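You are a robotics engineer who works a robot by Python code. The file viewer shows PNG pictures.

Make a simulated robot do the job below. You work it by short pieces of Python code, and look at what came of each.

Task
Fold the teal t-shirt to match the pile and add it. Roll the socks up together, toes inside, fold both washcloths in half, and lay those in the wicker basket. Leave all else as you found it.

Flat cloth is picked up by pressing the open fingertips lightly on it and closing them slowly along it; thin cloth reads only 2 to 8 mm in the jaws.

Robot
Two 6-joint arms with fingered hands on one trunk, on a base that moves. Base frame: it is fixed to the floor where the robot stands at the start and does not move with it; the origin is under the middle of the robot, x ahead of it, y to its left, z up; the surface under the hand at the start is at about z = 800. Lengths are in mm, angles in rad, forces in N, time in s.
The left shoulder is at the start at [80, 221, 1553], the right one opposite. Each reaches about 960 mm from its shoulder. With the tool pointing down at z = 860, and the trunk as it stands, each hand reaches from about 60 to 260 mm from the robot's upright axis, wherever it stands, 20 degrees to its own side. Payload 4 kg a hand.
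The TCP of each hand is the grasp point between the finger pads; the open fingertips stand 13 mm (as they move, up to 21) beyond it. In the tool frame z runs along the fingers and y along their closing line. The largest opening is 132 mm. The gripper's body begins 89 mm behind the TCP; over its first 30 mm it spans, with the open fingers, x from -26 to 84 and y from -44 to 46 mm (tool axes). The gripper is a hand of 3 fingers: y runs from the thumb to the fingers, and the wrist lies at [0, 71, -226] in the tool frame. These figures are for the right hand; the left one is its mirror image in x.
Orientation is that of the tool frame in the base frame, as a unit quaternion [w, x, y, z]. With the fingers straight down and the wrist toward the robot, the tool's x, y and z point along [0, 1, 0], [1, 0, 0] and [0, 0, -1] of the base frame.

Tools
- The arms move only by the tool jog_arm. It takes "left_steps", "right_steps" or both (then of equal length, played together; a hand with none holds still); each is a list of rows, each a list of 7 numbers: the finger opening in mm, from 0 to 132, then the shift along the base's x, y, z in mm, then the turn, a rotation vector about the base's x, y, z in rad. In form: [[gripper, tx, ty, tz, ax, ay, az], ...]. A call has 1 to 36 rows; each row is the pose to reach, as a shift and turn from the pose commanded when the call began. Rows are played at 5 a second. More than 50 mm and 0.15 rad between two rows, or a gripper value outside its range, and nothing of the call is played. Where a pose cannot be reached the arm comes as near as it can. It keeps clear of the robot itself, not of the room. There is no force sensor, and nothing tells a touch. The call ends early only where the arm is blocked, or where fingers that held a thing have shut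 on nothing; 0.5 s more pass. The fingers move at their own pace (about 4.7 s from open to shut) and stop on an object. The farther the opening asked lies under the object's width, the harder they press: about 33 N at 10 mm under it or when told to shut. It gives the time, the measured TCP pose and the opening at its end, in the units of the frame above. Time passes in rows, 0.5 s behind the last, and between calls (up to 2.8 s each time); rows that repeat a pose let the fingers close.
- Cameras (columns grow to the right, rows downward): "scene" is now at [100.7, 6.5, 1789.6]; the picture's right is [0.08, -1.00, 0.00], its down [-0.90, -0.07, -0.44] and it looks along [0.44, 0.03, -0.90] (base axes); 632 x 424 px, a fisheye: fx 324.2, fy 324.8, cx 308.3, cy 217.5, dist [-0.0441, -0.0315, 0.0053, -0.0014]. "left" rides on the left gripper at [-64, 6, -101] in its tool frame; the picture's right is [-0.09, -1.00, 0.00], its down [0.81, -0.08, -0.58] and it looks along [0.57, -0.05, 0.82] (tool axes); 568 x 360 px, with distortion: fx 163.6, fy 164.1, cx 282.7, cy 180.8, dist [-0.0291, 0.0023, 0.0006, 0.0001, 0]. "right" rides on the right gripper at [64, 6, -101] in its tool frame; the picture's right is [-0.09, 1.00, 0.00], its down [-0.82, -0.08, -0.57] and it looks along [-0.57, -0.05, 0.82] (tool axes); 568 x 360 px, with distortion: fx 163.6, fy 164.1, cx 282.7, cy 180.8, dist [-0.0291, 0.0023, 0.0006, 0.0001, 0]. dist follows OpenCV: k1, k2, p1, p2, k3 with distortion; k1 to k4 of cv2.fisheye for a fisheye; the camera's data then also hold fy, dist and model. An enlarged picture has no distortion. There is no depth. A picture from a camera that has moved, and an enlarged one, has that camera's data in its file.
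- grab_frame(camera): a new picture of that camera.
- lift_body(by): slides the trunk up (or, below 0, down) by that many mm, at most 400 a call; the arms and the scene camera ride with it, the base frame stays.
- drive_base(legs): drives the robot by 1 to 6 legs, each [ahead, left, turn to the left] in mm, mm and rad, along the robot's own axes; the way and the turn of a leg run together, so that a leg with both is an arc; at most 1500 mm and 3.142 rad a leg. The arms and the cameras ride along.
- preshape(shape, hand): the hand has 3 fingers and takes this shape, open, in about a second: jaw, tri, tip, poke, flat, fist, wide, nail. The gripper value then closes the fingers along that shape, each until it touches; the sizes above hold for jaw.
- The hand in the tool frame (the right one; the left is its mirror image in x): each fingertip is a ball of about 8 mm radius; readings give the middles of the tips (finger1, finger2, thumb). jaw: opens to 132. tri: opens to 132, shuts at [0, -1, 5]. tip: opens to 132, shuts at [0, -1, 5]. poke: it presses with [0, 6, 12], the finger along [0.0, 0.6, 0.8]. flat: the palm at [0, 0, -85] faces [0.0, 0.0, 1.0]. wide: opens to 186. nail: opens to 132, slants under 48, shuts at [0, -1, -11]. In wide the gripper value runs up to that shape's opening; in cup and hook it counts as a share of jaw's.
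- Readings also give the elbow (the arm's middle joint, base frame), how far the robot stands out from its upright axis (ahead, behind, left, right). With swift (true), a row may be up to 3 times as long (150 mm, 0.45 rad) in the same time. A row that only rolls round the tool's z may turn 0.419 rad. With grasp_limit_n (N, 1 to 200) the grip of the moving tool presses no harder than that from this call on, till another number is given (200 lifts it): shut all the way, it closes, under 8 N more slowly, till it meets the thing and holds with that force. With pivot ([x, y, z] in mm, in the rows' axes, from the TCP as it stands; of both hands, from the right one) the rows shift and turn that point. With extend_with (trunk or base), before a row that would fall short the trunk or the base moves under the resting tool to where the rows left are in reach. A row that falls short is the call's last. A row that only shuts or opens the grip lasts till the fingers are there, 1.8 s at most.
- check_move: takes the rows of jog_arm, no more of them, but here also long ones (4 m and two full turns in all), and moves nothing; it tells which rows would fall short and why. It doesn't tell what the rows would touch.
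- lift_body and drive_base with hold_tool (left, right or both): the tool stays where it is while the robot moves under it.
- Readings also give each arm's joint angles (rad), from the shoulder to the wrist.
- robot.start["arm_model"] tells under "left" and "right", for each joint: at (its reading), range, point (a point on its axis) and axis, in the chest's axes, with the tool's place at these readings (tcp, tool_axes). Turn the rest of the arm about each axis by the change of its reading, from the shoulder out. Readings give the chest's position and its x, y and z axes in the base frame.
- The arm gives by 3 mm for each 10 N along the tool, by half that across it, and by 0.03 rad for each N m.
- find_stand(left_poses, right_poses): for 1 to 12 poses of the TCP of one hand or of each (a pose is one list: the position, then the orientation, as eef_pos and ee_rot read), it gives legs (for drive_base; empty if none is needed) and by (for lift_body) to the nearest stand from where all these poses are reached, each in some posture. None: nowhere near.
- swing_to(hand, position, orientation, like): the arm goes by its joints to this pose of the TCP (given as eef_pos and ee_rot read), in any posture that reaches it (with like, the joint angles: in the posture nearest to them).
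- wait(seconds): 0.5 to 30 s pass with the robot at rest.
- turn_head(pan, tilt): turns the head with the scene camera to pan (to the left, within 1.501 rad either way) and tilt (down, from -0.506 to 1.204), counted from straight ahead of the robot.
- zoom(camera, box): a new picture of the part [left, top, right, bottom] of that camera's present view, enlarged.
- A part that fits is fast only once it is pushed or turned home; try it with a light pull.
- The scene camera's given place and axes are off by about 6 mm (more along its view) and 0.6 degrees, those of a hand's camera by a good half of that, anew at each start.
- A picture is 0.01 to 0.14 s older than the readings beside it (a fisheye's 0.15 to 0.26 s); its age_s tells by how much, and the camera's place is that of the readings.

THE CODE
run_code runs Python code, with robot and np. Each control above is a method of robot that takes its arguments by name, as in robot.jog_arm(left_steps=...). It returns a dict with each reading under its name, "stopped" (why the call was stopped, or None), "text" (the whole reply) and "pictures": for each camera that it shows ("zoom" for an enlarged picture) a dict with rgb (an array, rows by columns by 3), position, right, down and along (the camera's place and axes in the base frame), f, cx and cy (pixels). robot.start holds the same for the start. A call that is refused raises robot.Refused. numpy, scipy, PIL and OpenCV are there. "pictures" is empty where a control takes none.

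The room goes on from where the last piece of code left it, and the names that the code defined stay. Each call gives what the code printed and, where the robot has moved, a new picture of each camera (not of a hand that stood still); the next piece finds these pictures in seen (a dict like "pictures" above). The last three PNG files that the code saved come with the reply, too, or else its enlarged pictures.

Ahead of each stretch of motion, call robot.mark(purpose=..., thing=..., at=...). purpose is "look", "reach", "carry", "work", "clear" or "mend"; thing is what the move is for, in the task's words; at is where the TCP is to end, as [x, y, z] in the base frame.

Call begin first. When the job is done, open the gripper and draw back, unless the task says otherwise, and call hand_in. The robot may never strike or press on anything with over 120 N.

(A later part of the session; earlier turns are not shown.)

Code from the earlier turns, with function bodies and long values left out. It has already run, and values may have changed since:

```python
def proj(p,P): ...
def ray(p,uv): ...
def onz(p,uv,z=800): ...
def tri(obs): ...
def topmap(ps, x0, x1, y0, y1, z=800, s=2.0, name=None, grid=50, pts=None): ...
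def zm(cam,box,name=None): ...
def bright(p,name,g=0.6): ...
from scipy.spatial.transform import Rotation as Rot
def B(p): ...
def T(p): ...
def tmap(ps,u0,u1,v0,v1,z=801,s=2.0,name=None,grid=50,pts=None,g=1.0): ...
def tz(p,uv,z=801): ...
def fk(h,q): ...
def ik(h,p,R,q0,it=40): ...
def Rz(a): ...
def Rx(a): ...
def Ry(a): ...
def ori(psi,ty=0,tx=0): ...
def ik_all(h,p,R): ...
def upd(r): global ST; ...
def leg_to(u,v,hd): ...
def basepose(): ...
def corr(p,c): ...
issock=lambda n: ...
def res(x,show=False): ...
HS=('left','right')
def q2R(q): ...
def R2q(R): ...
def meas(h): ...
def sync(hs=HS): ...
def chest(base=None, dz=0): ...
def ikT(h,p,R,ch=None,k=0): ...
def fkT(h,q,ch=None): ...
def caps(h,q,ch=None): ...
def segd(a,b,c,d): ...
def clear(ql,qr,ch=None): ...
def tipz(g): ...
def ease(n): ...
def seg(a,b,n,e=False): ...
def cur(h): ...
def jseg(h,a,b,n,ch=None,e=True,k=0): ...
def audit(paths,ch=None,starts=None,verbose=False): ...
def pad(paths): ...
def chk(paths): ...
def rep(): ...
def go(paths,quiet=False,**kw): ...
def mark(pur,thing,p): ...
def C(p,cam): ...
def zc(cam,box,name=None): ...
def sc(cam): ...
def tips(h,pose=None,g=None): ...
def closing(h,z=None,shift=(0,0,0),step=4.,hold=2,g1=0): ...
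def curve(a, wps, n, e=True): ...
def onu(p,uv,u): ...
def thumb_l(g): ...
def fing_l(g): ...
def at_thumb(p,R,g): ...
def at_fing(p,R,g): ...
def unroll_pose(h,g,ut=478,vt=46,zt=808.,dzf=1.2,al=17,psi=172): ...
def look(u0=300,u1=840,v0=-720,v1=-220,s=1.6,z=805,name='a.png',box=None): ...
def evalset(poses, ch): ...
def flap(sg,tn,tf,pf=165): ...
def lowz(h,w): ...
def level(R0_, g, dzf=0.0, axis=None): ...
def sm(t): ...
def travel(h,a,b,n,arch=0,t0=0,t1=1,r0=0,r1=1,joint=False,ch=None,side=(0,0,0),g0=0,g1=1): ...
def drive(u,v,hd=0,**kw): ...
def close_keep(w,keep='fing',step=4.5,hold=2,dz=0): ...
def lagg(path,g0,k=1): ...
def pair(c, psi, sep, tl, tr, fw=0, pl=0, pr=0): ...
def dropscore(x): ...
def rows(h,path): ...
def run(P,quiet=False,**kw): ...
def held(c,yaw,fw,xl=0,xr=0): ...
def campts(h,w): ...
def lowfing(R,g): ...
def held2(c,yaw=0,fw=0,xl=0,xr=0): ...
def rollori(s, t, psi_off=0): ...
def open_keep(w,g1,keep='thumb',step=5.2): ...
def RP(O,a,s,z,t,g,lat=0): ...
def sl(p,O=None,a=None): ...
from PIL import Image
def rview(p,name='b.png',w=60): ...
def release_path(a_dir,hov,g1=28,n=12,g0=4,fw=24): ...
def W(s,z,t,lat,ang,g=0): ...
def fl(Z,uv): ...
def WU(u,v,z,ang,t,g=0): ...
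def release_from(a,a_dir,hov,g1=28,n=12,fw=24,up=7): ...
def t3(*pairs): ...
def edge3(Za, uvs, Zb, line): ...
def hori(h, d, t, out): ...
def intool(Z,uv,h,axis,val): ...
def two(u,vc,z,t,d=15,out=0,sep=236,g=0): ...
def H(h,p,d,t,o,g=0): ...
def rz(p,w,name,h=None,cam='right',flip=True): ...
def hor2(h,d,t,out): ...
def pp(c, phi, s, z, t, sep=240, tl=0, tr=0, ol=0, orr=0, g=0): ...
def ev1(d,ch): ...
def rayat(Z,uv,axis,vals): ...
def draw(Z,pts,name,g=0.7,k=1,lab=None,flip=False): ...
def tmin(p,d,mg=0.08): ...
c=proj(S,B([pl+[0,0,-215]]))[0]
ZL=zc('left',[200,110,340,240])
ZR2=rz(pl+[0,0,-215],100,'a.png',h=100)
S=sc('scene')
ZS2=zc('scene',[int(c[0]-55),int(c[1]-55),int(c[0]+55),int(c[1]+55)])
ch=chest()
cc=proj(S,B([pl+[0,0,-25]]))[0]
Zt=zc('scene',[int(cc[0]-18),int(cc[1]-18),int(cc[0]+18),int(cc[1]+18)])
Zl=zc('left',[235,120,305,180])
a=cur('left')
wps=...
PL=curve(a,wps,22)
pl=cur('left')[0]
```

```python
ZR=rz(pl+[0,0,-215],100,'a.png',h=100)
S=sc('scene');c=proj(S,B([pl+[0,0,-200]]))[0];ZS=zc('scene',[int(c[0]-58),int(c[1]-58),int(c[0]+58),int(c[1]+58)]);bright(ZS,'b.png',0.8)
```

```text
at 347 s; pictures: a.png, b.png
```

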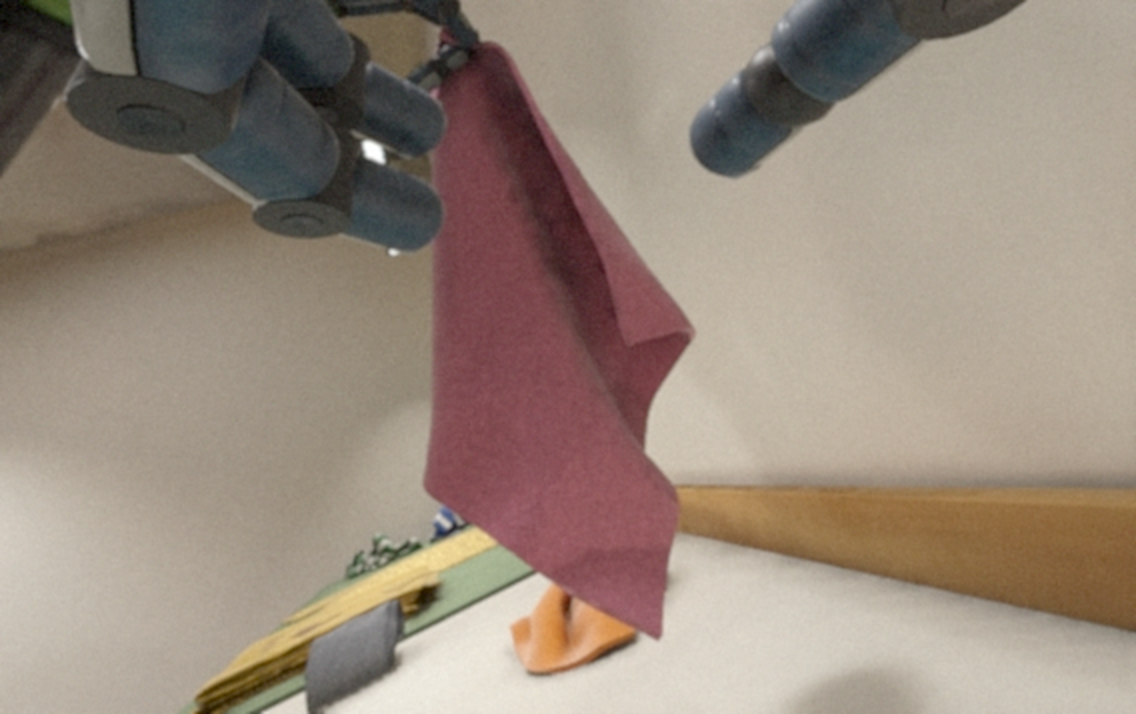

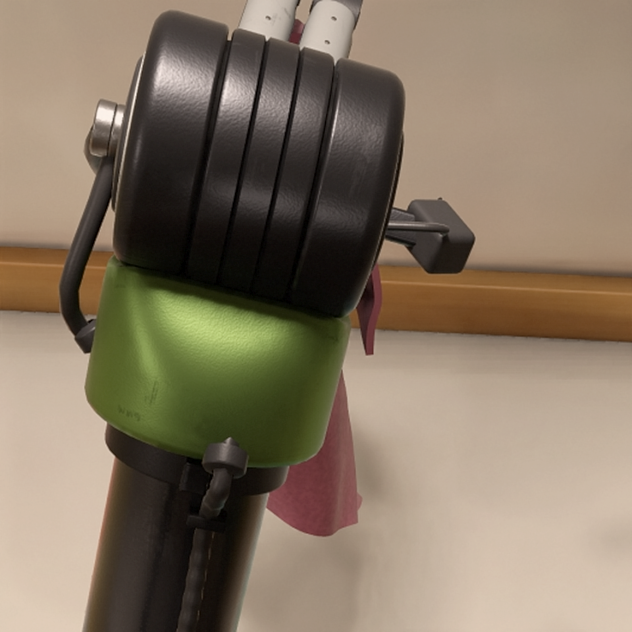

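```python
Rr=sc('right');c_=proj(Rr,B([[770,-470,1000]]))[0]
ZR=zc('right',[int(c_[0]-45),int(c_[1]-45),int(c_[0]+45),int(c_[1]+45)])
Image.fromarray((255*(ZR['rgb']/255.)**0.7).astype(np.uint8)[::-1,::-1]).save('a.png')
ZL=zc('left',[370,30,510,160]);bright(ZL,'b.png',0.6)
ZS=zc('scene',[int(c[0]-10),int(c[1]-20),int(c[0]+30),int(c[1]+20)]);bright(ZS,'c.png',0.8)
```

```text
at 349 s; pictures: a.png, b.png, c.png
```

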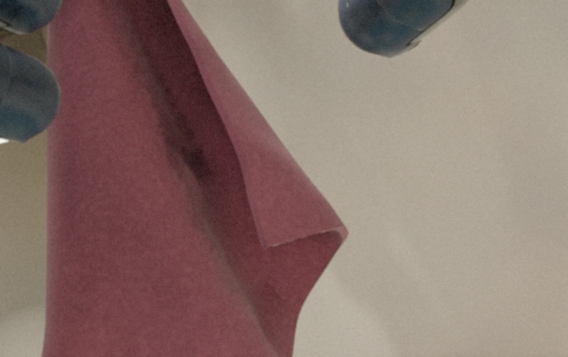

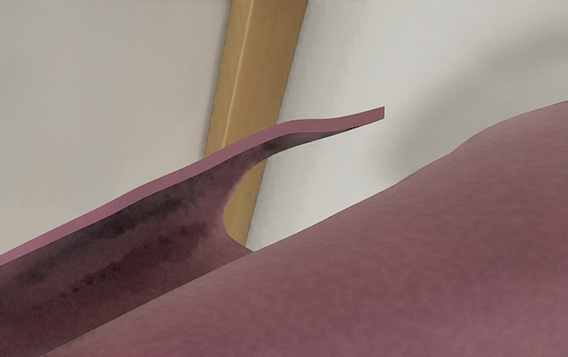

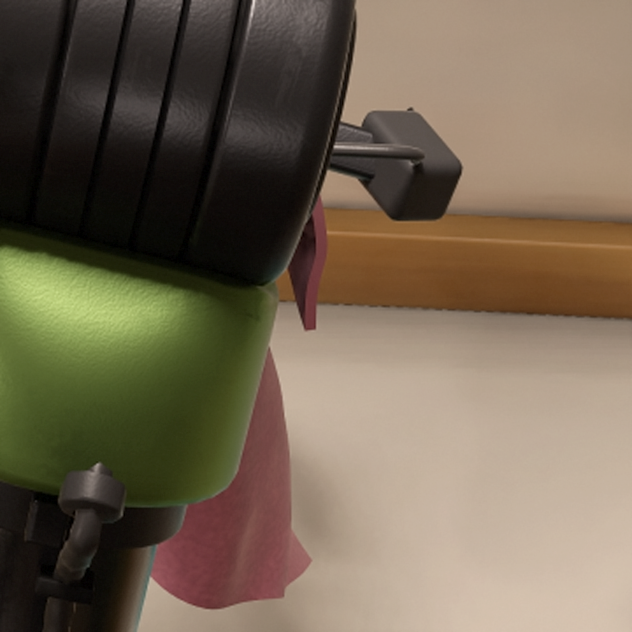

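```python
pc=t3(fl(ZR,(265,247)),(ZL,(384,112)),(ZS,(310,329)))
print('up edge');E=edge3(ZR,[fl(ZR,q)[1] for q in [(255,215),(243,165),(210,90),(170,5)]],ZL,[(384,112),(335,125),(290,127),(200,165),(140,193),(0,260)])
print('low edge');E2=edge3(ZR,[fl(ZR,q)[1] for q in [(290,240),(315,233),(340,230)]],ZL,[(384,116),(330,136),(275,152),(240,180),(222,215),(230,236),(252,250)])
t3(fl(ZR,(265,247)),(ZL,(384,112)));t3(fl(ZR,(265,247)),(ZS,(310,329)))
for d in (-50,-65,-80,-90):
    print(d,[ev1({'right':(np.array([775,-462,1010.]),hori('right',d,0,o),0),'left':cur('left')},chest()) for o in (75,90,100)])
```

```text
[ 760.6 -443.6  976.3] [1.1 3.4 2.5]
up edge
(312, 141) [ 760.1 -445.2  990.3] 0.0
(324, 191) [ 763.  -447.7 1012.8] 0.0
(357, 266) [ 761.3 -449.4 1052.4] 0.1
(397, 351) [ 759.5 -445.6 1106.1] 0.0
low edge
(277, 116) [ 773.8 -438.2  975.6] 0.0
(252, 123) [ 788.6 -433.5  974.8] 0.0
(227, 126) [ 816.7 -398.7  974.1] 0.0
[ 761.6 -442.9  977.2] [2.1 2.1]
[ 758.6 -444.2  975.8] [0.7 0.7]
-50 [[(1.09, 2), (0.1, 4), 97], [(1.09, 3), (0.1, 4), 145], [(0.67, 3), (0.1, 4), 151]]
-65 [[(1.08, 4), (0.1, 4), 76], [(1.11, 4), (0.1, 4), 105], [(0.93, 3), (0.1, 4), 125]]
-80 [[(0.74, 4), (0.1, 4), 47], [(0.75, 4), (0.1, 4), 72], [(0.69, 4), (0.1, 4), 86]]
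-90 [[(0.54, 4), (0.1, 4), 29], [(0.53, 4), (0.1, 4), 49], [(0.46, 4), (0.1, 4), 39]]
at 349 s; pictures: none, as the robot has not moved
```

```python
print(T(ZL['position']))
for uv in [(255,250),(330,215),(390,187),(460,148),(500,120),(560,101)]:
    print('L',uv,rayat(ZL,uv,2,[1020,990,960]).round().tolist())
for uv in [(268,347),(285,420),(292,500)]:
    print('S',uv,rayat(ZS,uv,2,[1020,990,960]).round().tolist())
for uv in [(50,150),(48,300),(190,175),(225,250),(280,345)]:
    print('R',uv,rayat(*fl(ZR,uv),1,[-450,-430,-410]).round().tolist())
```

```text
[ 635.08243601 -489.253422   1217.4142139 ]
L (255, 250) [[767.0, -405.0, 1020.0], [787.0, -392.0, 990.0], [807.0, -379.0, 960.0]]
L (330, 215) [[745.0, -421.0, 1020.0], [762.0, -410.0, 990.0], [779.0, -400.0, 960.0]]
L (390, 187) [[732.0, -431.0, 1020.0], [747.0, -422.0, 990.0], [762.0, -413.0, 960.0]]
L (460, 148) [[721.0, -441.0, 1020.0], [734.0, -434.0, 990.0], [747.0, -427.0, 960.0]]
L (500, 120) [[716.0, -448.0, 1020.0], [729.0, -441.0, 990.0], [741.0, -435.0, 960.0]]
L (560, 101) [[708.0, -451.0, 1020.0], [719.0, -445.0, 990.0], [730.0, -439.0, 960.0]]
S (268, 347) [[714.0, -435.0, 1020.0], [737.0, -431.0, 990.0], [761.0, -427.0, 960.0]]
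S (285, 420) [[683.0, -444.0, 1020.0], [705.0, -440.0, 990.0], [727.0, -437.0, 960.0]]
S (292, 500) [[650.0, -450.0, 1020.0], [670.0, -446.0, 990.0], [691.0, -443.0, 960.0]]
R (50, 150) [[679.0, -450.0, 1046.0], [680.0, -430.0, 1053.0], [682.0, -410.0, 1059.0]]
R (48, 300) [[664.0, -450.0, 987.0], [664.0, -430.0, 989.0], [664.0, -410.0, 992.0]]
R (190, 175) [[737.0, -450.0, 1016.0], [742.0, -430.0, 1020.0], [747.0, -410.0, 1024.0]]
R (225, 250) [[740.0, -450.0, 981.0], [745.0, -430.0, 982.0], [750.0, -410.0, 984.0]]
R (280, 345) [[748.0, -450.0, 939.0], [753.0, -430.0, 938.0], [759.0, -410.0, 937.0]]
at 349 s; pictures: none, as the robot has not moved
```

```python
Rg=hori('right',-35,0,88);g=36
tgt=np.array([778,-438,995.])
pg=tgt-Rg@[0,0,4.5]+Rg@[0,1,0]
pre=(pg-Rg[:,2]*48,Rg,g)
print(pre[0],tips('right',pre[:2],g).round(),tips('right',(pg,Rg),g).round())
PR=seg(cur('right'),pre,9,True)
audit({'right':PR})
mark('reach','pink washcloth',pg)
r=run({'right':PR})
ZR=zc('right',[200,70,380,230]);Image.fromarray((255*(ZR['rgb']/255.)**0.7).astype(np.uint8)[::-1,::-1]).save('a.png')
ZL=zc('left',[370,30,510,160]);bright(ZL,'b.png',0.6)
ZS=zc('scene',[int(c[0]-10),int(c[1]-20),int(c[0]+30),int(c[1]+20)]);bright(ZS,'c.png',0.8)
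```

```text
[ 747.08642893 -480.40570811  996.83222358] [[ 729. -462.  985.]
 [ 729. -461. 1009.]
 [ 771. -492.  997.]] [[ 756. -423.  983.]
 [ 757. -422. 1007.]
 [ 799. -453.  995.]]
right n 9 step 24 mm 0.075 rad, dq 6.03, margin -0.23, |j6|min 0.05 bad [(6, 5), (7, 3)]
arm clearance 165 at 8
NOT RUN: right hand would fall short: row 8, 9 (row 8: joint 6 at its end (1 is at the shoulder); short by 9.0 mm and 0.035 rad; another posture of the arm reaches the last pose; with extend_with the robot looks for a place from which the rows are in reach)
right n 9 step 24 mm 0.075 rad, dq 6.03, margin -0.23, |j6|min 0.05 bad [(6, 5), (7, 3)]
arm clearance 165 at 8
at 349 s; pictures: scene, a.png, b.png, c.png
```

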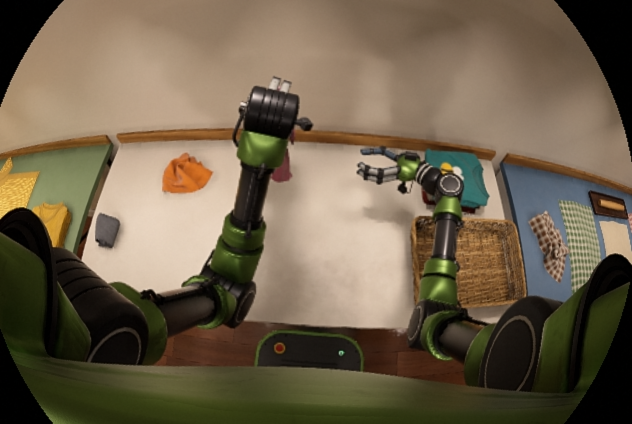

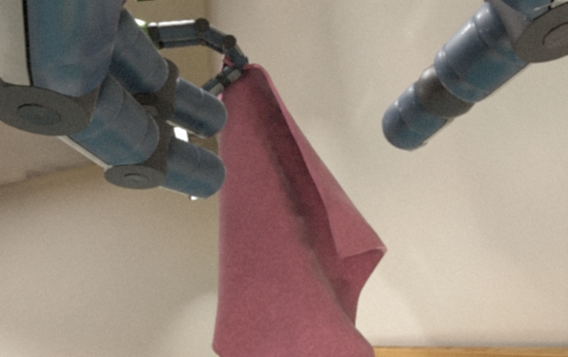

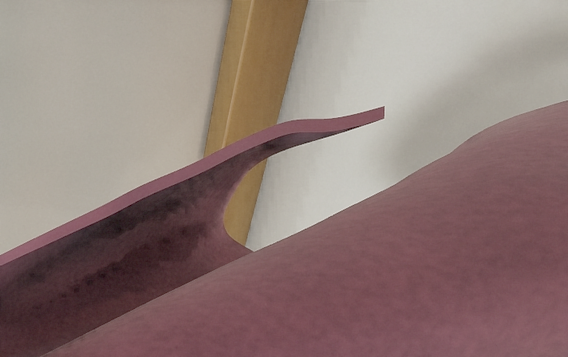

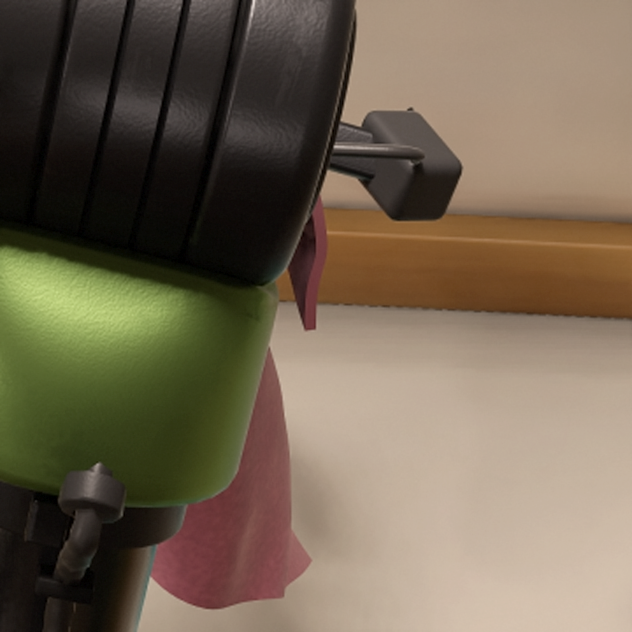

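```python
for d,o,ro in [(-35,75,0),(-35,68,0),(-35,75,15),(-35,68,15),(-35,62,10),(-38,72,-10)]:
    Rg=hori('right',d,0,o)@Rz(ro)
    pg=tgt-Rg@[0,0,4.5]+Rg@[0,1,0]
    pre=(pg-Rg[:,2]*48,Rg,g)
    mid=(0.5*(cur('right')[0]+pre[0])+[0,0,8],hori('right',-18,0,o-4)@Rz(ro+5),46)
    PR=curve(cur('right'),[mid,pre],12)+seg(pre,(pg,Rg,g),4)
    print(d,o,ro,ikT('right',pg,Rg)[0].round(2));audit({'right':PR})
```

```text
-35 75 0 [-0.42  0.2   0.    1.38 -0.65 -0.26 -1.08]
right n 16 step 18 mm 0.070 rad, dq 0.25, margin 0.18, |j6|min 0.26 bad []
arm clearance 115 at 15
-35 68 0 [-0.43  0.22  0.    1.44 -0.47 -0.42 -1.34]
right n 16 step 18 mm 0.081 rad, dq 0.19, margin 0.19, |j6|min 0.42 bad []
arm clearance 87 at 15
-35 75 15 [-0.42  0.21  0.    1.42 -0.38 -0.46 -1.14]
right n 16 step 18 mm 0.068 rad, dq 0.17, margin 0.21, |j6|min 0.46 bad []
arm clearance 97 at 15
-35 68 15 [-0.43  0.24  0.    1.46 -0.35 -0.62 -1.25]
right n 16 step 18 mm 0.081 rad, dq 0.18, margin 0.22, |j6|min 0.62 bad []
arm clearance 70 at 15
-35 62 10 [-0.44  0.26  0.    1.48 -0.38 -0.69 -1.36]
right n 16 step 19 mm 0.090 rad, dq 0.18, margin 0.21, |j6|min 0.69 bad []
arm clearance 52 at 15
-38 72 -10 [-0.44  0.19  0.    1.39 -0.98 -0.26 -0.91]
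right n 16 step 19 mm 0.085 rad, dq 0.42, margin 0.15, |j6|min 0.25 bad []
arm clearance 112 at 15
at 349 s; pictures: none, as the robot has not moved
```

```python
Rg=hori('right',-35,0,78)@Rz(10);g=36
pg=tgt-Rg@[0,0,4.5]+Rg@[0,1,0]
pre=(pg-Rg[:,2]*46,Rg,g)
mid=(0.5*(cur('right')[0]+pre[0])+[0,0,8],hori('right',-18,0,75)@Rz(14),46)
PR=curve(cur('right'),[mid,pre],10)
print(tips('right',pre[:2],g).round(),tips('right',(pg,Rg),g).round())
audit({'right':PR})
mark('reach','pink washcloth',pg)
r=run({'right':PR})
def trio():
    global ZR,ZL,ZS
    ZR=zc('right',[200,70,380,230]);Image.fromarray((255*(ZR['rgb']/255.)**0.7).astype(np.uint8)[::-1,::-1]).save('a.png')
    ZL=zc('left',[390,0,567,160]);bright(ZL,'b.png',0.6)
    ZS=zc('scene',[int(c[0]-10),int(c[1]-20),int(c[0]+30),int(c[1]+20)]);bright(ZS,'c.png',0.8)
trio()
```

```text
[[ 729. -459.  997.]
 [ 735. -458. 1020.]
 [ 772. -490. 1000.]] [[ 754. -423.  988.]
 [ 761. -421. 1011.]
 [ 798. -454.  991.]]
right n 10 step 22 mm 0.075 rad, dq 0.27, margin 0.20, |j6|min 0.35 bad []
arm clearance 132 at 9
["right joints allow a turn about the tool's z of: [5.585, -0.175]"]
left pos [ 735.4 -424.  1204. ] err [ 0.4  1.  -1. ] rot err [-0.003 -0.     0.   ] gap 6.5 [[-12.1, 3.6, 1.7], [11.7, 6.5, 3.1], [0.2, -2.4, -1.0]]
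right pos [ 749.5 -477.  1006. ] err [0.6 0.9 0.3] rot err [ 0.    -0.     0.001] gap 37.4 [[12.1, 26.3, 5.4], [-11.7, 25.9, 5.7], [0.5, -26.9, 4.2]]
t 351.4 chest z 1447.4 base [ 1.00172e+02 -5.33285e+02 -1.40000e-02]
at 351 s; pictures: scene, right, a.png, b.png, c.png
```

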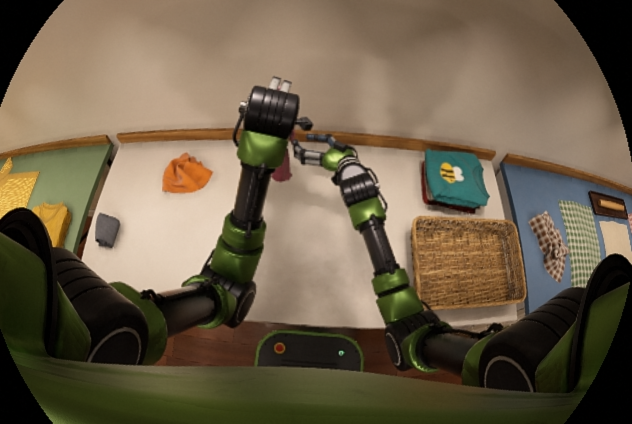

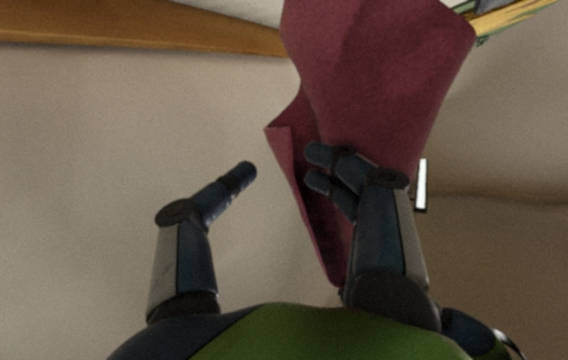

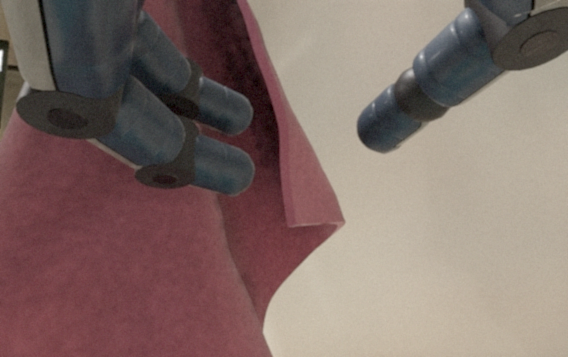

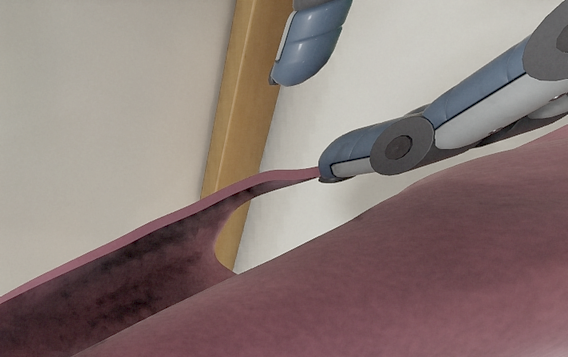

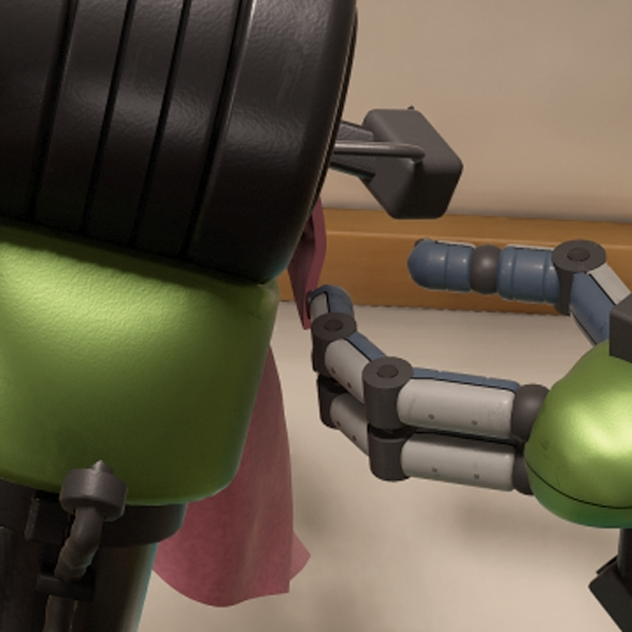

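```python
p,R=meas('right')
for uv in [(289,226),(284,150),(340,223)]:
    print(uv,[intool(ZR,fl(ZR,uv)[1],'right',2,z_).round(1).tolist() for z_ in(25,35,45,60)])
print('model corner',((np.array([759,-444,976])-p)@R).round(1),((np.array([761,-447,1012])-p)@R).round(1),((np.array([789,-433,975])-p)@R).round(1))
print(proj(ZR,B([[759,-444,976]])),fl(ZR,(289,226))[1])
```

```text
(289, 226) [[28.3, 6.4, 25.0], [25.3, 6.4, 35.0], [22.3, 6.4, 45.0], [17.8, 6.4, 60.0]]
(284, 150) [[-1.8, 6.1, 25.0], [-7.2, 6.1, 35.0], [-12.6, 6.1, 45.0], [-20.6, 6.0, 60.0]]
(340, 223) [[28.9, -11.5, 25.0], [25.9, -12.9, 35.0], [23.0, -14.3, 45.0], [18.6, -16.5, 60.0]]
model corner [24.2  7.  38. ] [-10.8   9.8  29.2] [ 16.6 -10.2  63.8]
[[279.62790519 130.30633462]] (278, 130)
at 351 s; pictures: none, as the robot has not moved
```

```python
p,R,g=cur('right')
w=(p+R@[1,-2,44],R,g)
PR=seg(cur('right'),w,5,True)
Cl=close_keep(w,'mid',hold=2,step=5)
PR+=[(x[0]+R@[0,-3*(g-x[2])/g,0],x[1],x[2]) for x in Cl]
audit({'right':PR})
r=run({'right':PR})
trio()
```

```text
right n 14 step 11 mm 0.000 rad, dq 0.05, margin 1.04, |j6|min 0.31 bad []
arm clearance 117 at 4
["right joints allow a turn about the tool's z of: [5.236, -0.175]"]
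left pos [ 735.4 -423.9 1203.9] err [ 0.4  1.1 -1.1] rot err [-0.003 -0.     0.   ] gap 6.5 [[-12.1, 3.6, 1.7], [11.7, 6.5, 3.1], [0.2, -2.4, -1.0]]
right pos [ 778.  -444.6  994.9] err [0.8 1.  0.2] rot err [-0.    -0.    -0.002] gap 8.6 [[11.1, 4.7, 1.7], [-12.0, 7.1, 2.5], [0.3, -5.5, 0.0]]
t 356.1 chest z 1447.4 base [ 1.00172e+02 -5.33285e+02 -1.40000e-02]
at 356 s; pictures: scene, right, a.png, b.png, c.png
```

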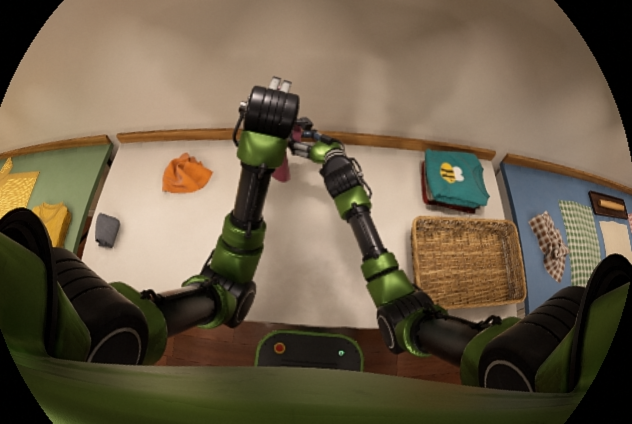

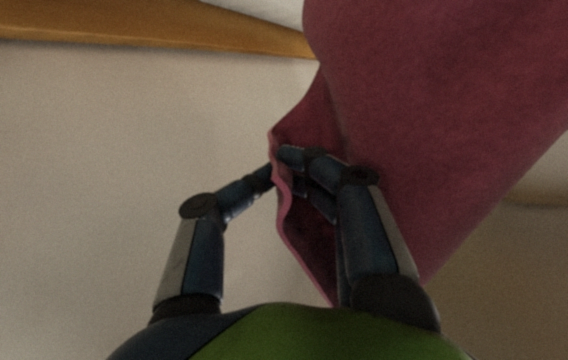

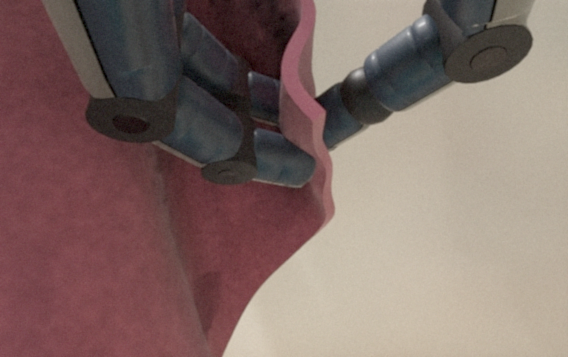

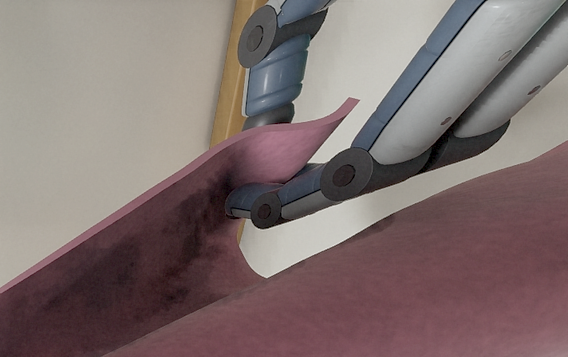

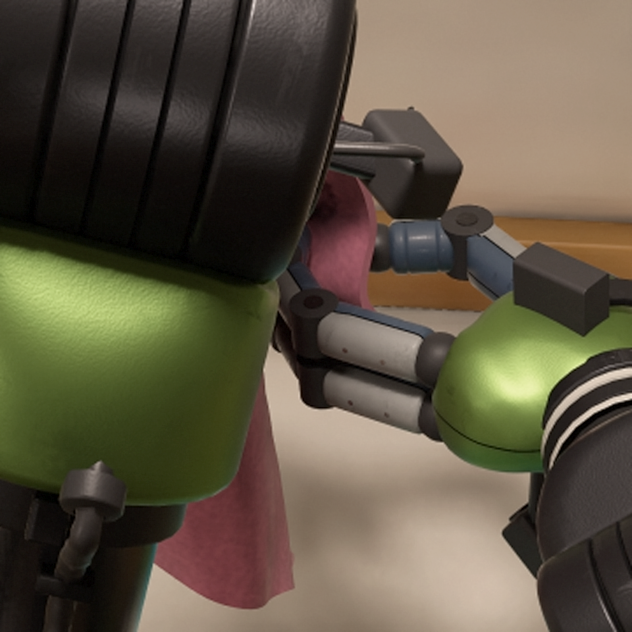

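```python
def GO(al,t,rho): return Rz(al)@Ry(t)@ori(rho)
ch=chest()
def pz(u,z,L,Rr_,sep=208,vc=-540,dl=(0,0,0)): return {'left':(np.array([u,vc+sep/2,z],float)+dl,GO(*L),0),'right':(np.array([u,vc-sep/2,z],float),GO(*Rr_),0)}
for nm,u,z,Ls,Rs in [('hang',620,1085,[(-50,-65,35),(-50,-55,45),(-60,-60,50),(-70,-60,60),(-40,-70,20)],[(25,-25,140),(25,-25,150),(40,-25,125),(25,-35,150),(25,-15,140)]),
                     ('touch',600,1030,[(-50,-65,35),(-50,-55,45),(-60,-60,50),(-70,-60,60),(-40,-70,20)],[(25,-25,140),(25,-25,150),(40,-25,125),(25,-35,150),(25,-15,140)]),
                     ('lay',780,900,[(-50,-55,25),(-50,-45,35),(-60,-50,40),(-45,-50,10),(-40,-40,10)],[(25,-25,140),(25,-25,150),(40,-25,125),(25,-35,150),(25,-15,140)]),
                     ('top',690,900,[(-50,-55,15),(-50,-45,25),(-60,-50,20),(-45,-50,10),(-40,-55,0)],[(20,-35,160),(20,-40,170),(15,-35,165),(15,-45,175),(25,-35,165)]),
                     ('rel',605,825,[(-45,-50,0),(-45,-55,0),(-55,-50,0),(-35,-50,0),(-45,-60,0)],[(15,-45,180),(10,-45,180),(0,-45,180),(15,-50,180),(20,-40,180)])]:
    print(nm)
    for L_,R_ in zip(Ls,Rs): print('  ',L_,R_,ev1(pz(u,z,L_,R_),ch))
```

```text
hang
   (-50, -65, 35) (25, -25, 140) [(-0.07, 4), (0.25, 2), 161]
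   (-50, -55, 45) (25, -25, 150) [(-0.23, 4), (0.24, 2), 160]
   (-60, -60, 50) (40, -25, 125) [(-0.26, 4), (0.26, 2), 163]
   (-70, -60, 60) (25, -35, 150) [(-0.36, 4), (0.22, 2), 164]
   (-40, -70, 20) (25, -15, 140) [(0.17, 4), (0.32, 2), 159]
touch
   (-50, -65, 35) (25, -25, 140) [(0.04, 4), (0.3, 2), 161]
   (-50, -55, 45) (25, -25, 150) [(-0.12, 4), (0.3, 2), 160]
   (-60, -60, 50) (40, -25, 125) [(-0.17, 4), (0.31, 2), 163]
   (-70, -60, 60) (25, -35, 150) [(-0.29, 4), (0.29, 2), 164]
   (-40, -70, 20) (25, -15, 140) [(0.32, 4), (0.35, 2), 159]
lay
   (-50, -55, 25) (25, -25, 140) [(0.41, 4), (0.62, 5), 160]
   (-50, -45, 35) (25, -25, 150) [(0.26, 4), (0.31, 5), 159]
   (-60, -50, 40) (40, -25, 125) [(0.27, 4), (0.49, 5), 162]
   (-45, -50, 10) (25, -35, 150) [(0.43, 4), (0.37, 5), 160]
   (-40, -40, 10) (25, -15, 140) [(0.29, 4), (0.53, 5), 151]
top
   (-50, -55, 15) (20, -35, 160) [(0.36, 4), (0.36, 5), 160]
   (-50, -45, 25) (20, -40, 170) [(0.17, 4), (0.14, 5), 159]
   (-60, -50, 20) (15, -35, 165) [(0.22, 4), (0.49, 5), 160]
   (-45, -50, 10) (15, -45, 175) [(0.34, 4), (0.1, 5), 159]
   (-40, -55, 0) (25, -35, 165) [(0.5, 4), (0.07, 5), 160]
rel
   (-45, -50, 0) (15, -45, 180) [(0.6, 4), (-0.22, 3), 159]
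   (-45, -55, 0) (10, -45, 180) [(0.69, 4), (0.28, 3), 159]
   (-55, -50, 0) (0, -45, 180) [(0.57, 4), (0.87, 3), 158]
   (-35, -50, 0) (15, -50, 180) [(0.62, 4), (-0.24, 3), 157]
   (-45, -60, 0) (20, -40, 180) [(0.79, 4), (0.8, 3), 161]
at 356 s; pictures: none, as the robot has not moved
```

```python
def pairmove(A,Bb,n,Rmid=None):
    pa={h:np.array(A[h][0]) for h in HS};pb={h:np.array(Bb[h][0]) for h in HS}
    ma=(pa['left']+pa['right'])/2;mb=(pb['left']+pb['right'])/2;va=pa['left']-pa['right'];vb=pb['left']-pb['right']
    la,lb=np.linalg.norm(va),np.linalg.norm(vb);ax=np.cross(va,vb);an=np.arctan2(np.linalg.norm(ax),va@vb);ax=ax/(np.linalg.norm(ax)+1e-9)
    out={h:(curve(A[h],[(pa[h],Rmid[h],0),(pa[h],Bb[h][1],0)],n) if Rmid and h in Rmid else seg(A[h],Bb[h],n,True)) for h in HS}
    for i,t in enumerate(ease(n)):
        v=Rot.from_rotvec(ax*an*t).apply(va/la)*(la+(lb-la)*t-8*np.sin(np.pi*t));m=ma+(mb-ma)*t
        for h,s in(('left',1),('right',-1)): out[h][i]=(m+s*v/2,out[h][i][1],0)
    return out
A={h:cur(h) for h in HS}
Bb=pz(625,1088,(-38,-70,20),(20,-22,145))
P=pairmove(A,Bb,16)
audit(P)
mark('work','pink washcloth',Bb['right'][0])
r=run(P)
S=sc('scene');c=proj(S,B([[625,-540,960]]))[0];ZS=zc('scene',[int(c[0]-85),int(c[1]-85),int(c[0]+85),int(c[1]+85)]);bright(ZS,'a.png',0.8)
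```

```text
left n 16 step 14 mm 0.063 rad, dq 0.08, margin 0.06, |j6|min 1.83 bad []
right n 16 step 22 mm 0.099 rad, dq 0.13, margin 0.28, |j6|min 0.35 bad []
arm clearance 117 at 0
["left joints allow a turn about the tool's z of: [2.443, -3.491]", "right joints allow a turn about the tool's z of: [1.047, -0.349]"]
left pos [ 625.3 -434.9 1087.5] err [ 0.3  1.1 -0.5] rot err [0.    0.002 0.001] gap 6.1 [[-12.1, 3.6, 1.7], [11.7, 6.5, 3.1], [-0.1, -2.1, -2.5]]
right pos [ 625.8 -643.4 1087.9] err [ 0.8  0.6 -0.1] rot err [ 0.001 -0.001  0.002] gap 8.3 [[11.9, 4.5, 2.2], [-11.9, 6.2, 1.8], [-0.4, -4.9, 0.0]]
t 359.9 chest z 1447.4 base [ 1.00172e+02 -5.33285e+02 -1.40000e-02]
at 360 s; pictures: scene, right, left, a.png
```

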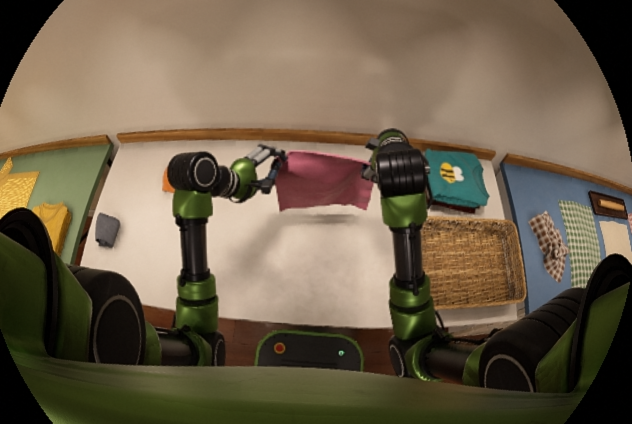

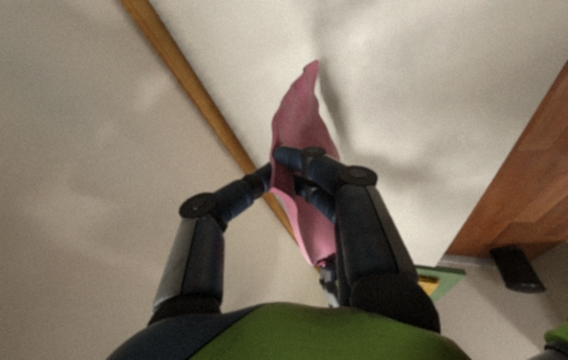

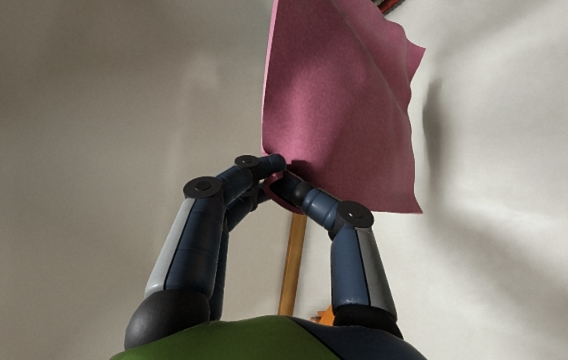

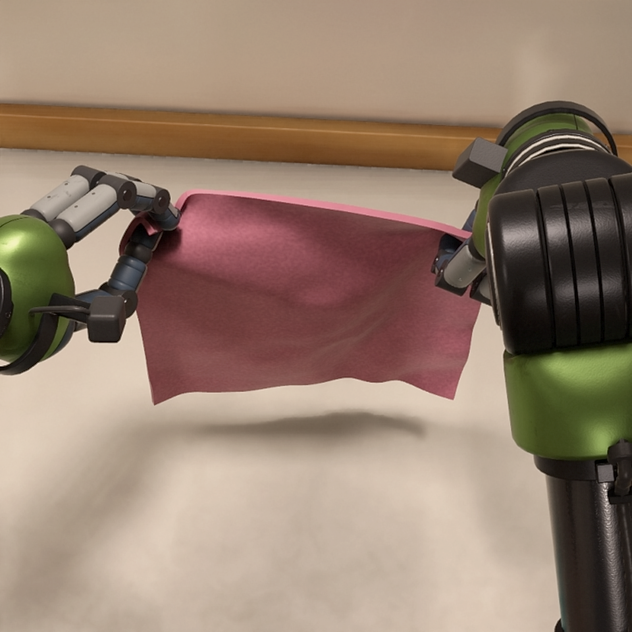

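```python
S=sc('scene');ZS=zc('scene',[int(c[0]-85),int(c[1]-85),int(c[0]+85),int(c[1]+85)]);L=sc('left');bright(ZS,'a.png',0.8);bright(L,'b.png',0.7)
bl=t3((ZS,(156,404)),(L,(422,213)));br=t3((ZS,(456,400)),(L,(426,48)));print(np.linalg.norm(bl-br))
```

```text
[ 623.2 -415.9  826.3] [2.3 2.3]
[ 626.3 -667.2  866.7] [3.4 3.4]
254.54326336412356
at 363 s; pictures: a.png, b.png
```

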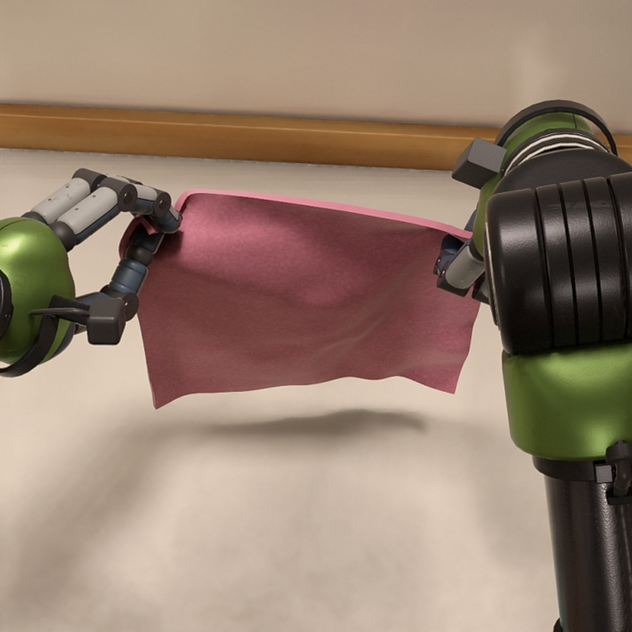

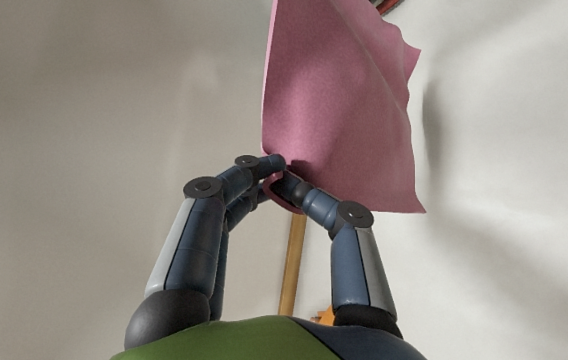

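```python
def paircurve(wps,n):
    return {h:curve(cur(h),[w[h] for w in wps],n) for h in HS}
wps=[pz(632,1062,(-40,-68,20),(20,-22,145)),pz(660,1025,(-42,-65,20),(20,-22,145)),pz(715,972,(-45,-58,20),(20,-22,147)),pz(795,895,(-48,-50,18),(18,-24,150))]
P=paircurve(wps,14)
audit(P)
mark('work','pink washcloth',wps[-1]['right'][0])
r=run(P)
z=look(520,900,-740,-340,s=2.2,z=803)
```

```text
left n 14 step 24 mm 0.041 rad, dq 0.10, margin 0.19, |j6|min 1.58 bad []
right n 14 step 24 mm 0.011 rad, dq 0.09, margin 0.31, |j6|min 0.60 bad []
arm clearance 159 at 13
["left joints allow a turn about the tool's z of: [2.094, -3.665]", "right joints allow a turn about the tool's z of: [5.76, -0.175]"]
left pos [ 795.  -435.3  893.8] err [-0.   0.7 -1.2] rot err [0.001 0.002 0.001] gap 6.1 [[-12.1, 3.6, 1.7], [11.7, 6.5, 3.1], [-0.1, -2.1, -2.5]]
right pos [ 795.6 -642.9  895.1] err [0.6 1.1 0.1] rot err [-0.001  0.001  0.004] gap 8.3 [[11.9, 4.5, 2.2], [-11.9, 6.2, 1.8], [-0.4, -4.9, 0.0]]
t 366.0 chest z 1447.4 base [ 1.00172e+02 -5.33285e+02 -1.40000e-02]
at 366 s; pictures: scene, right, left, a.png
```

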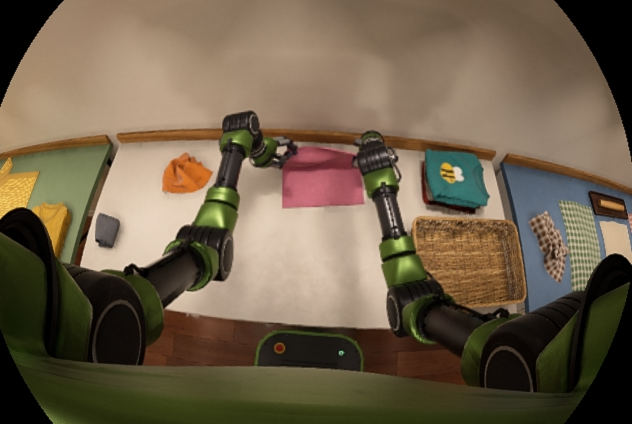

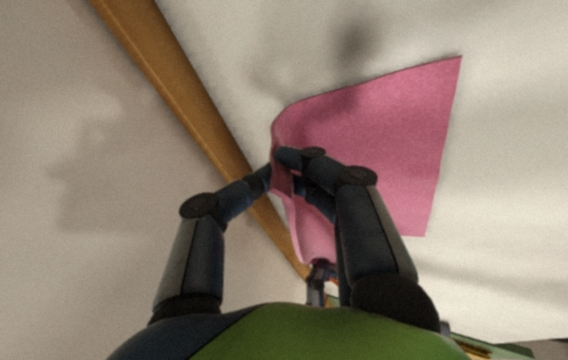

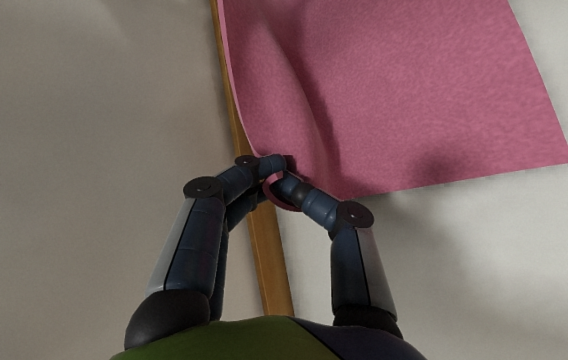

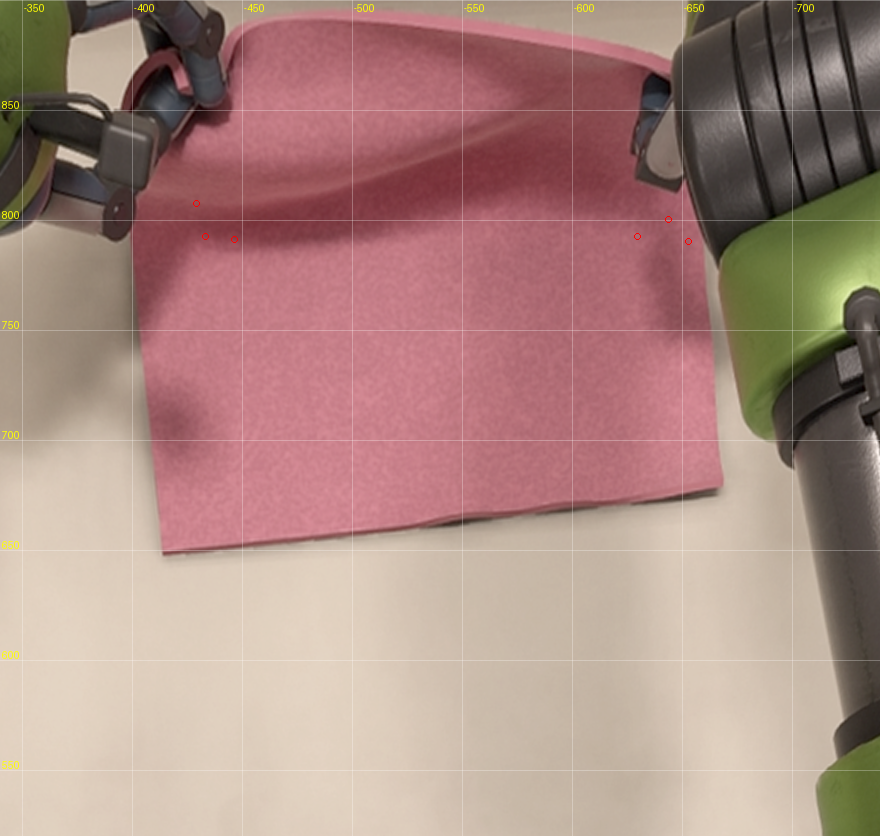

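```python
def P2(pl_,pr_,L,Rr_): return {'left':(np.array(pl_,float),GO(*L),0),'right':(np.array(pr_,float),GO(*Rr_),0)}
wps=[P2((755,-428,897),(775,-638,897),(-46,-52,12),(10,-30,162)),P2((700,-428,868),(730,-639,868),(-42,-53,4),(3,-38,174)),P2((662,-430,830),(697,-640,829),(-40,-53,0),(0,-42,180))]
P=paircurve(wps,11)
print([(round(lowz(h,(w[0],w[1],3)),1)) for h in HS for w in P[h][-2:]],campts('left',P['left'][-1])[:,2].min(),campts('right',P['right'][-1])[:,2].min())
audit(P)
mark('work','pink washcloth',wps[-1]['right'][0])
r=run(P)
z=look(560,860,-720,-360,s=2.6,z=806)
L=sc('left');Rr=sc('right');ZL=zc('left',[200,60,440,260]);bright(ZL,'b.png',0.7);ZR=zc('right',[200,60,440,260]);bright(ZR,'c.png',0.7)
```

```text
[np.float64(812.4), np.float64(805.3), np.float64(817.6), np.float64(810.9)] 873.9779109399647 879.0807549148755
left n 11 step 19 mm 0.033 rad, dq 0.08, margin 0.41, |j6|min 1.35 bad []
right n 11 step 19 mm 0.058 rad, dq 0.24, margin 0.60, |j6|min 0.33 bad []
arm clearance 150 at 10
["left joints allow a turn about the tool's z of: [1.745, -4.014]", "right joints allow a turn about the tool's z of: [5.585, -0.175]"]
left pos [ 661.6 -429.4  828.9] err [-0.4  0.6 -1.1] rot err [0.001 0.001 0.003] gap 6.1 [[-12.1, 3.6, 1.7], [11.7, 6.5, 3.1], [-0.1, -2.1, -2.5]]
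right pos [ 697.5 -638.2  829.1] err [0.5 1.8 0.1] rot err [-0.001 -0.     0.004] gap 7.9 [[11.9, 4.5, 2.2], [-11.9, 6.2, 1.8], [-0.4, -4.9, 0.0]]
t 368.7 chest z 1447.4 base [ 1.00172e+02 -5.33285e+02 -1.40000e-02]
at 369 s; pictures: scene, right, left, a.png, b.png, c.png
```

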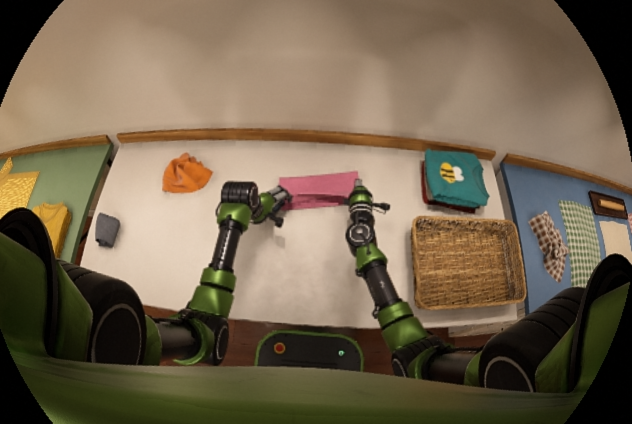

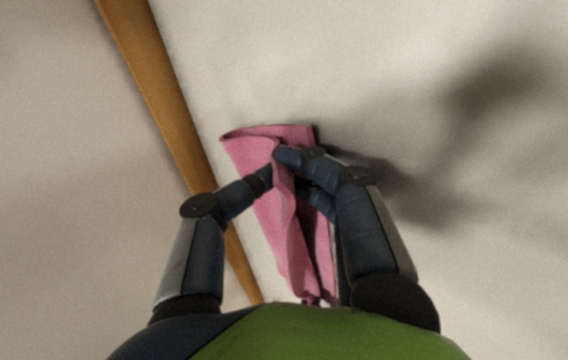

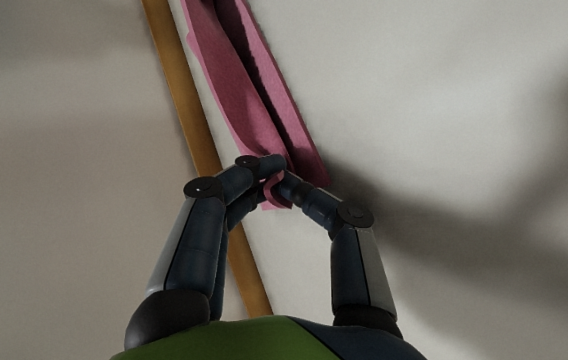

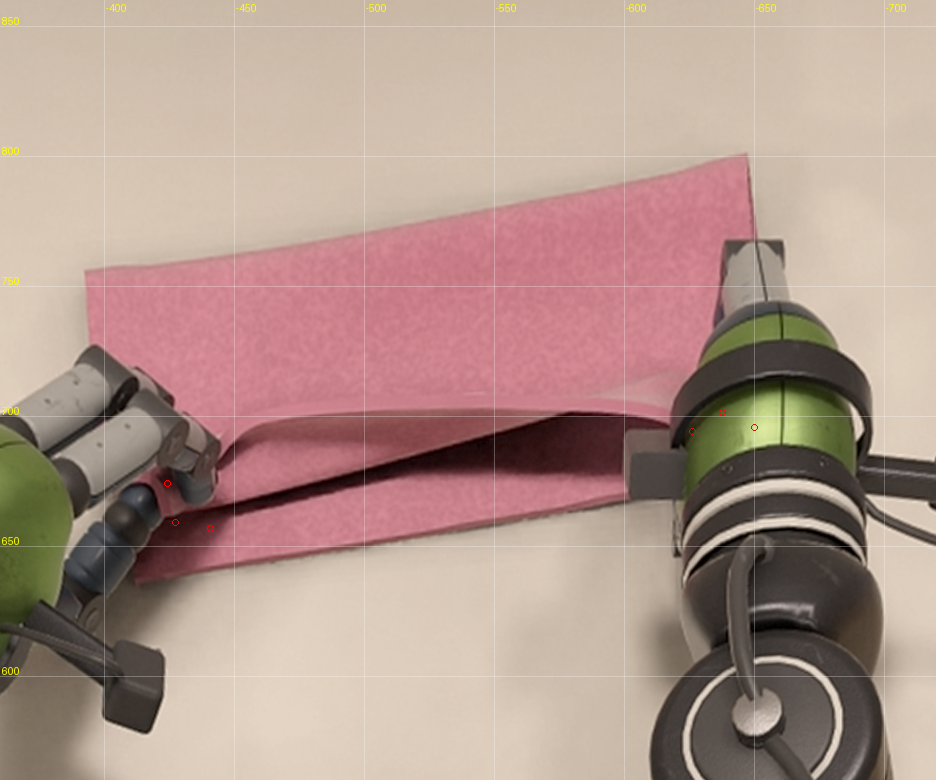

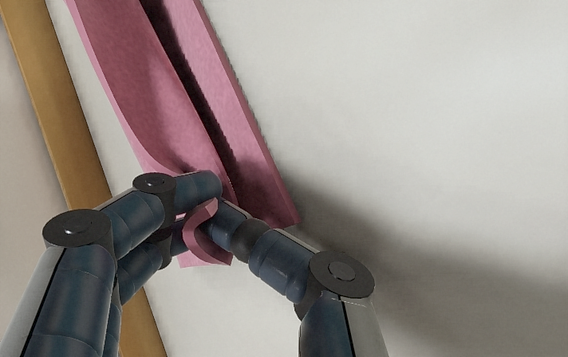

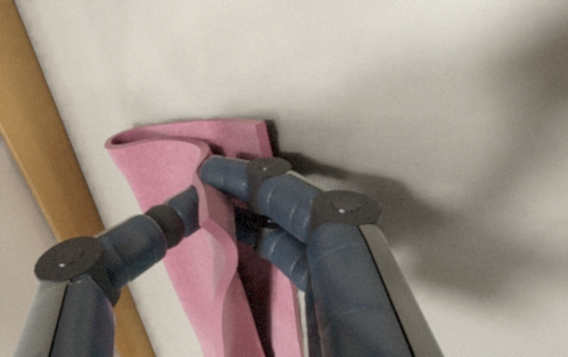

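```python
print(tz(ZR,(267,121),805),tz(ZL,(300,222),803))
wps=[P2((656,-429,837),(698,-639,833),(-52,-56,0),(-2,-48,180)),P2((648,-426,835),(698,-638,832),(-70,-58,0),(-4,-56,180))]
P=paircurve(wps,6)
print([(round(lowz(h,(w[0],w[1],3)),1)) for h in HS for w in P[h]],campts('left',P['left'][-1])[:,2].min(),campts('right',P['right'][-1])[:,2].min())
audit(P)
print(P['right'][-1][0]+P['right'][-1][1]@[0,71,-226])
mark('work','pink washcloth',wps[-1]['left'][0])
r=run(P)
z=look(560,860,-720,-360,s=2.6,z=806)
ZL=zc('left',[200,60,440,260]);bright(ZL,'b.png',0.7);ZR=zc('right',[200,60,440,260]);bright(ZR,'c.png',0.7)
```

```text
[[ 687.02361355 -669.87451166  805.        ]] [[ 642.34933435 -414.71872547  803.        ]]
[np.float64(807.7), np.float64(810.1), np.float64(810.1), np.float64(809.4), np.float64(808.3), np.float64(807.0), np.float64(812.4), np.float64(812.6), np.float64(811.1), np.float64(809.0), np.float64(806.9), np.float64(805.3)] 871.9862373628781 861.8712666675755
left n 6 step 4 mm 0.111 rad, dq 0.15, margin 0.60, |j6|min 1.35 bad []
right n 6 step 2 mm 0.053 rad, dq 0.11, margin 0.52, |j6|min 0.39 bad []
arm clearance 153 at 5
[ 471.48793184 -622.16073321  899.51592853]
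["left joints allow a turn about the tool's z of: [1.396, -4.712]", "right joints allow a turn about the tool's z of: [5.236, -0.349]"]
left pos [ 647.8 -424.8  834.8] err [-0.2  1.2 -0.2] rot err [0.002 0.001 0.002] gap 6.1 [[-12.1, 3.6, 1.7], [11.7, 6.5, 3.1], [-0.1, -2.1, -2.5]]
right pos [ 698.9 -636.7  832.2] err [0.9 1.3 0.2] rot err [-0.001 -0.003  0.005] gap 7.9 [[11.9, 4.5, 2.2], [-11.9, 6.2, 1.8], [-0.4, -4.9, 0.0]]
t 370.4 chest z 1447.4 base [ 1.00172e+02 -5.33285e+02 -1.40000e-02]
at 370 s; pictures: scene, right, left, a.png, b.png, c.png
```

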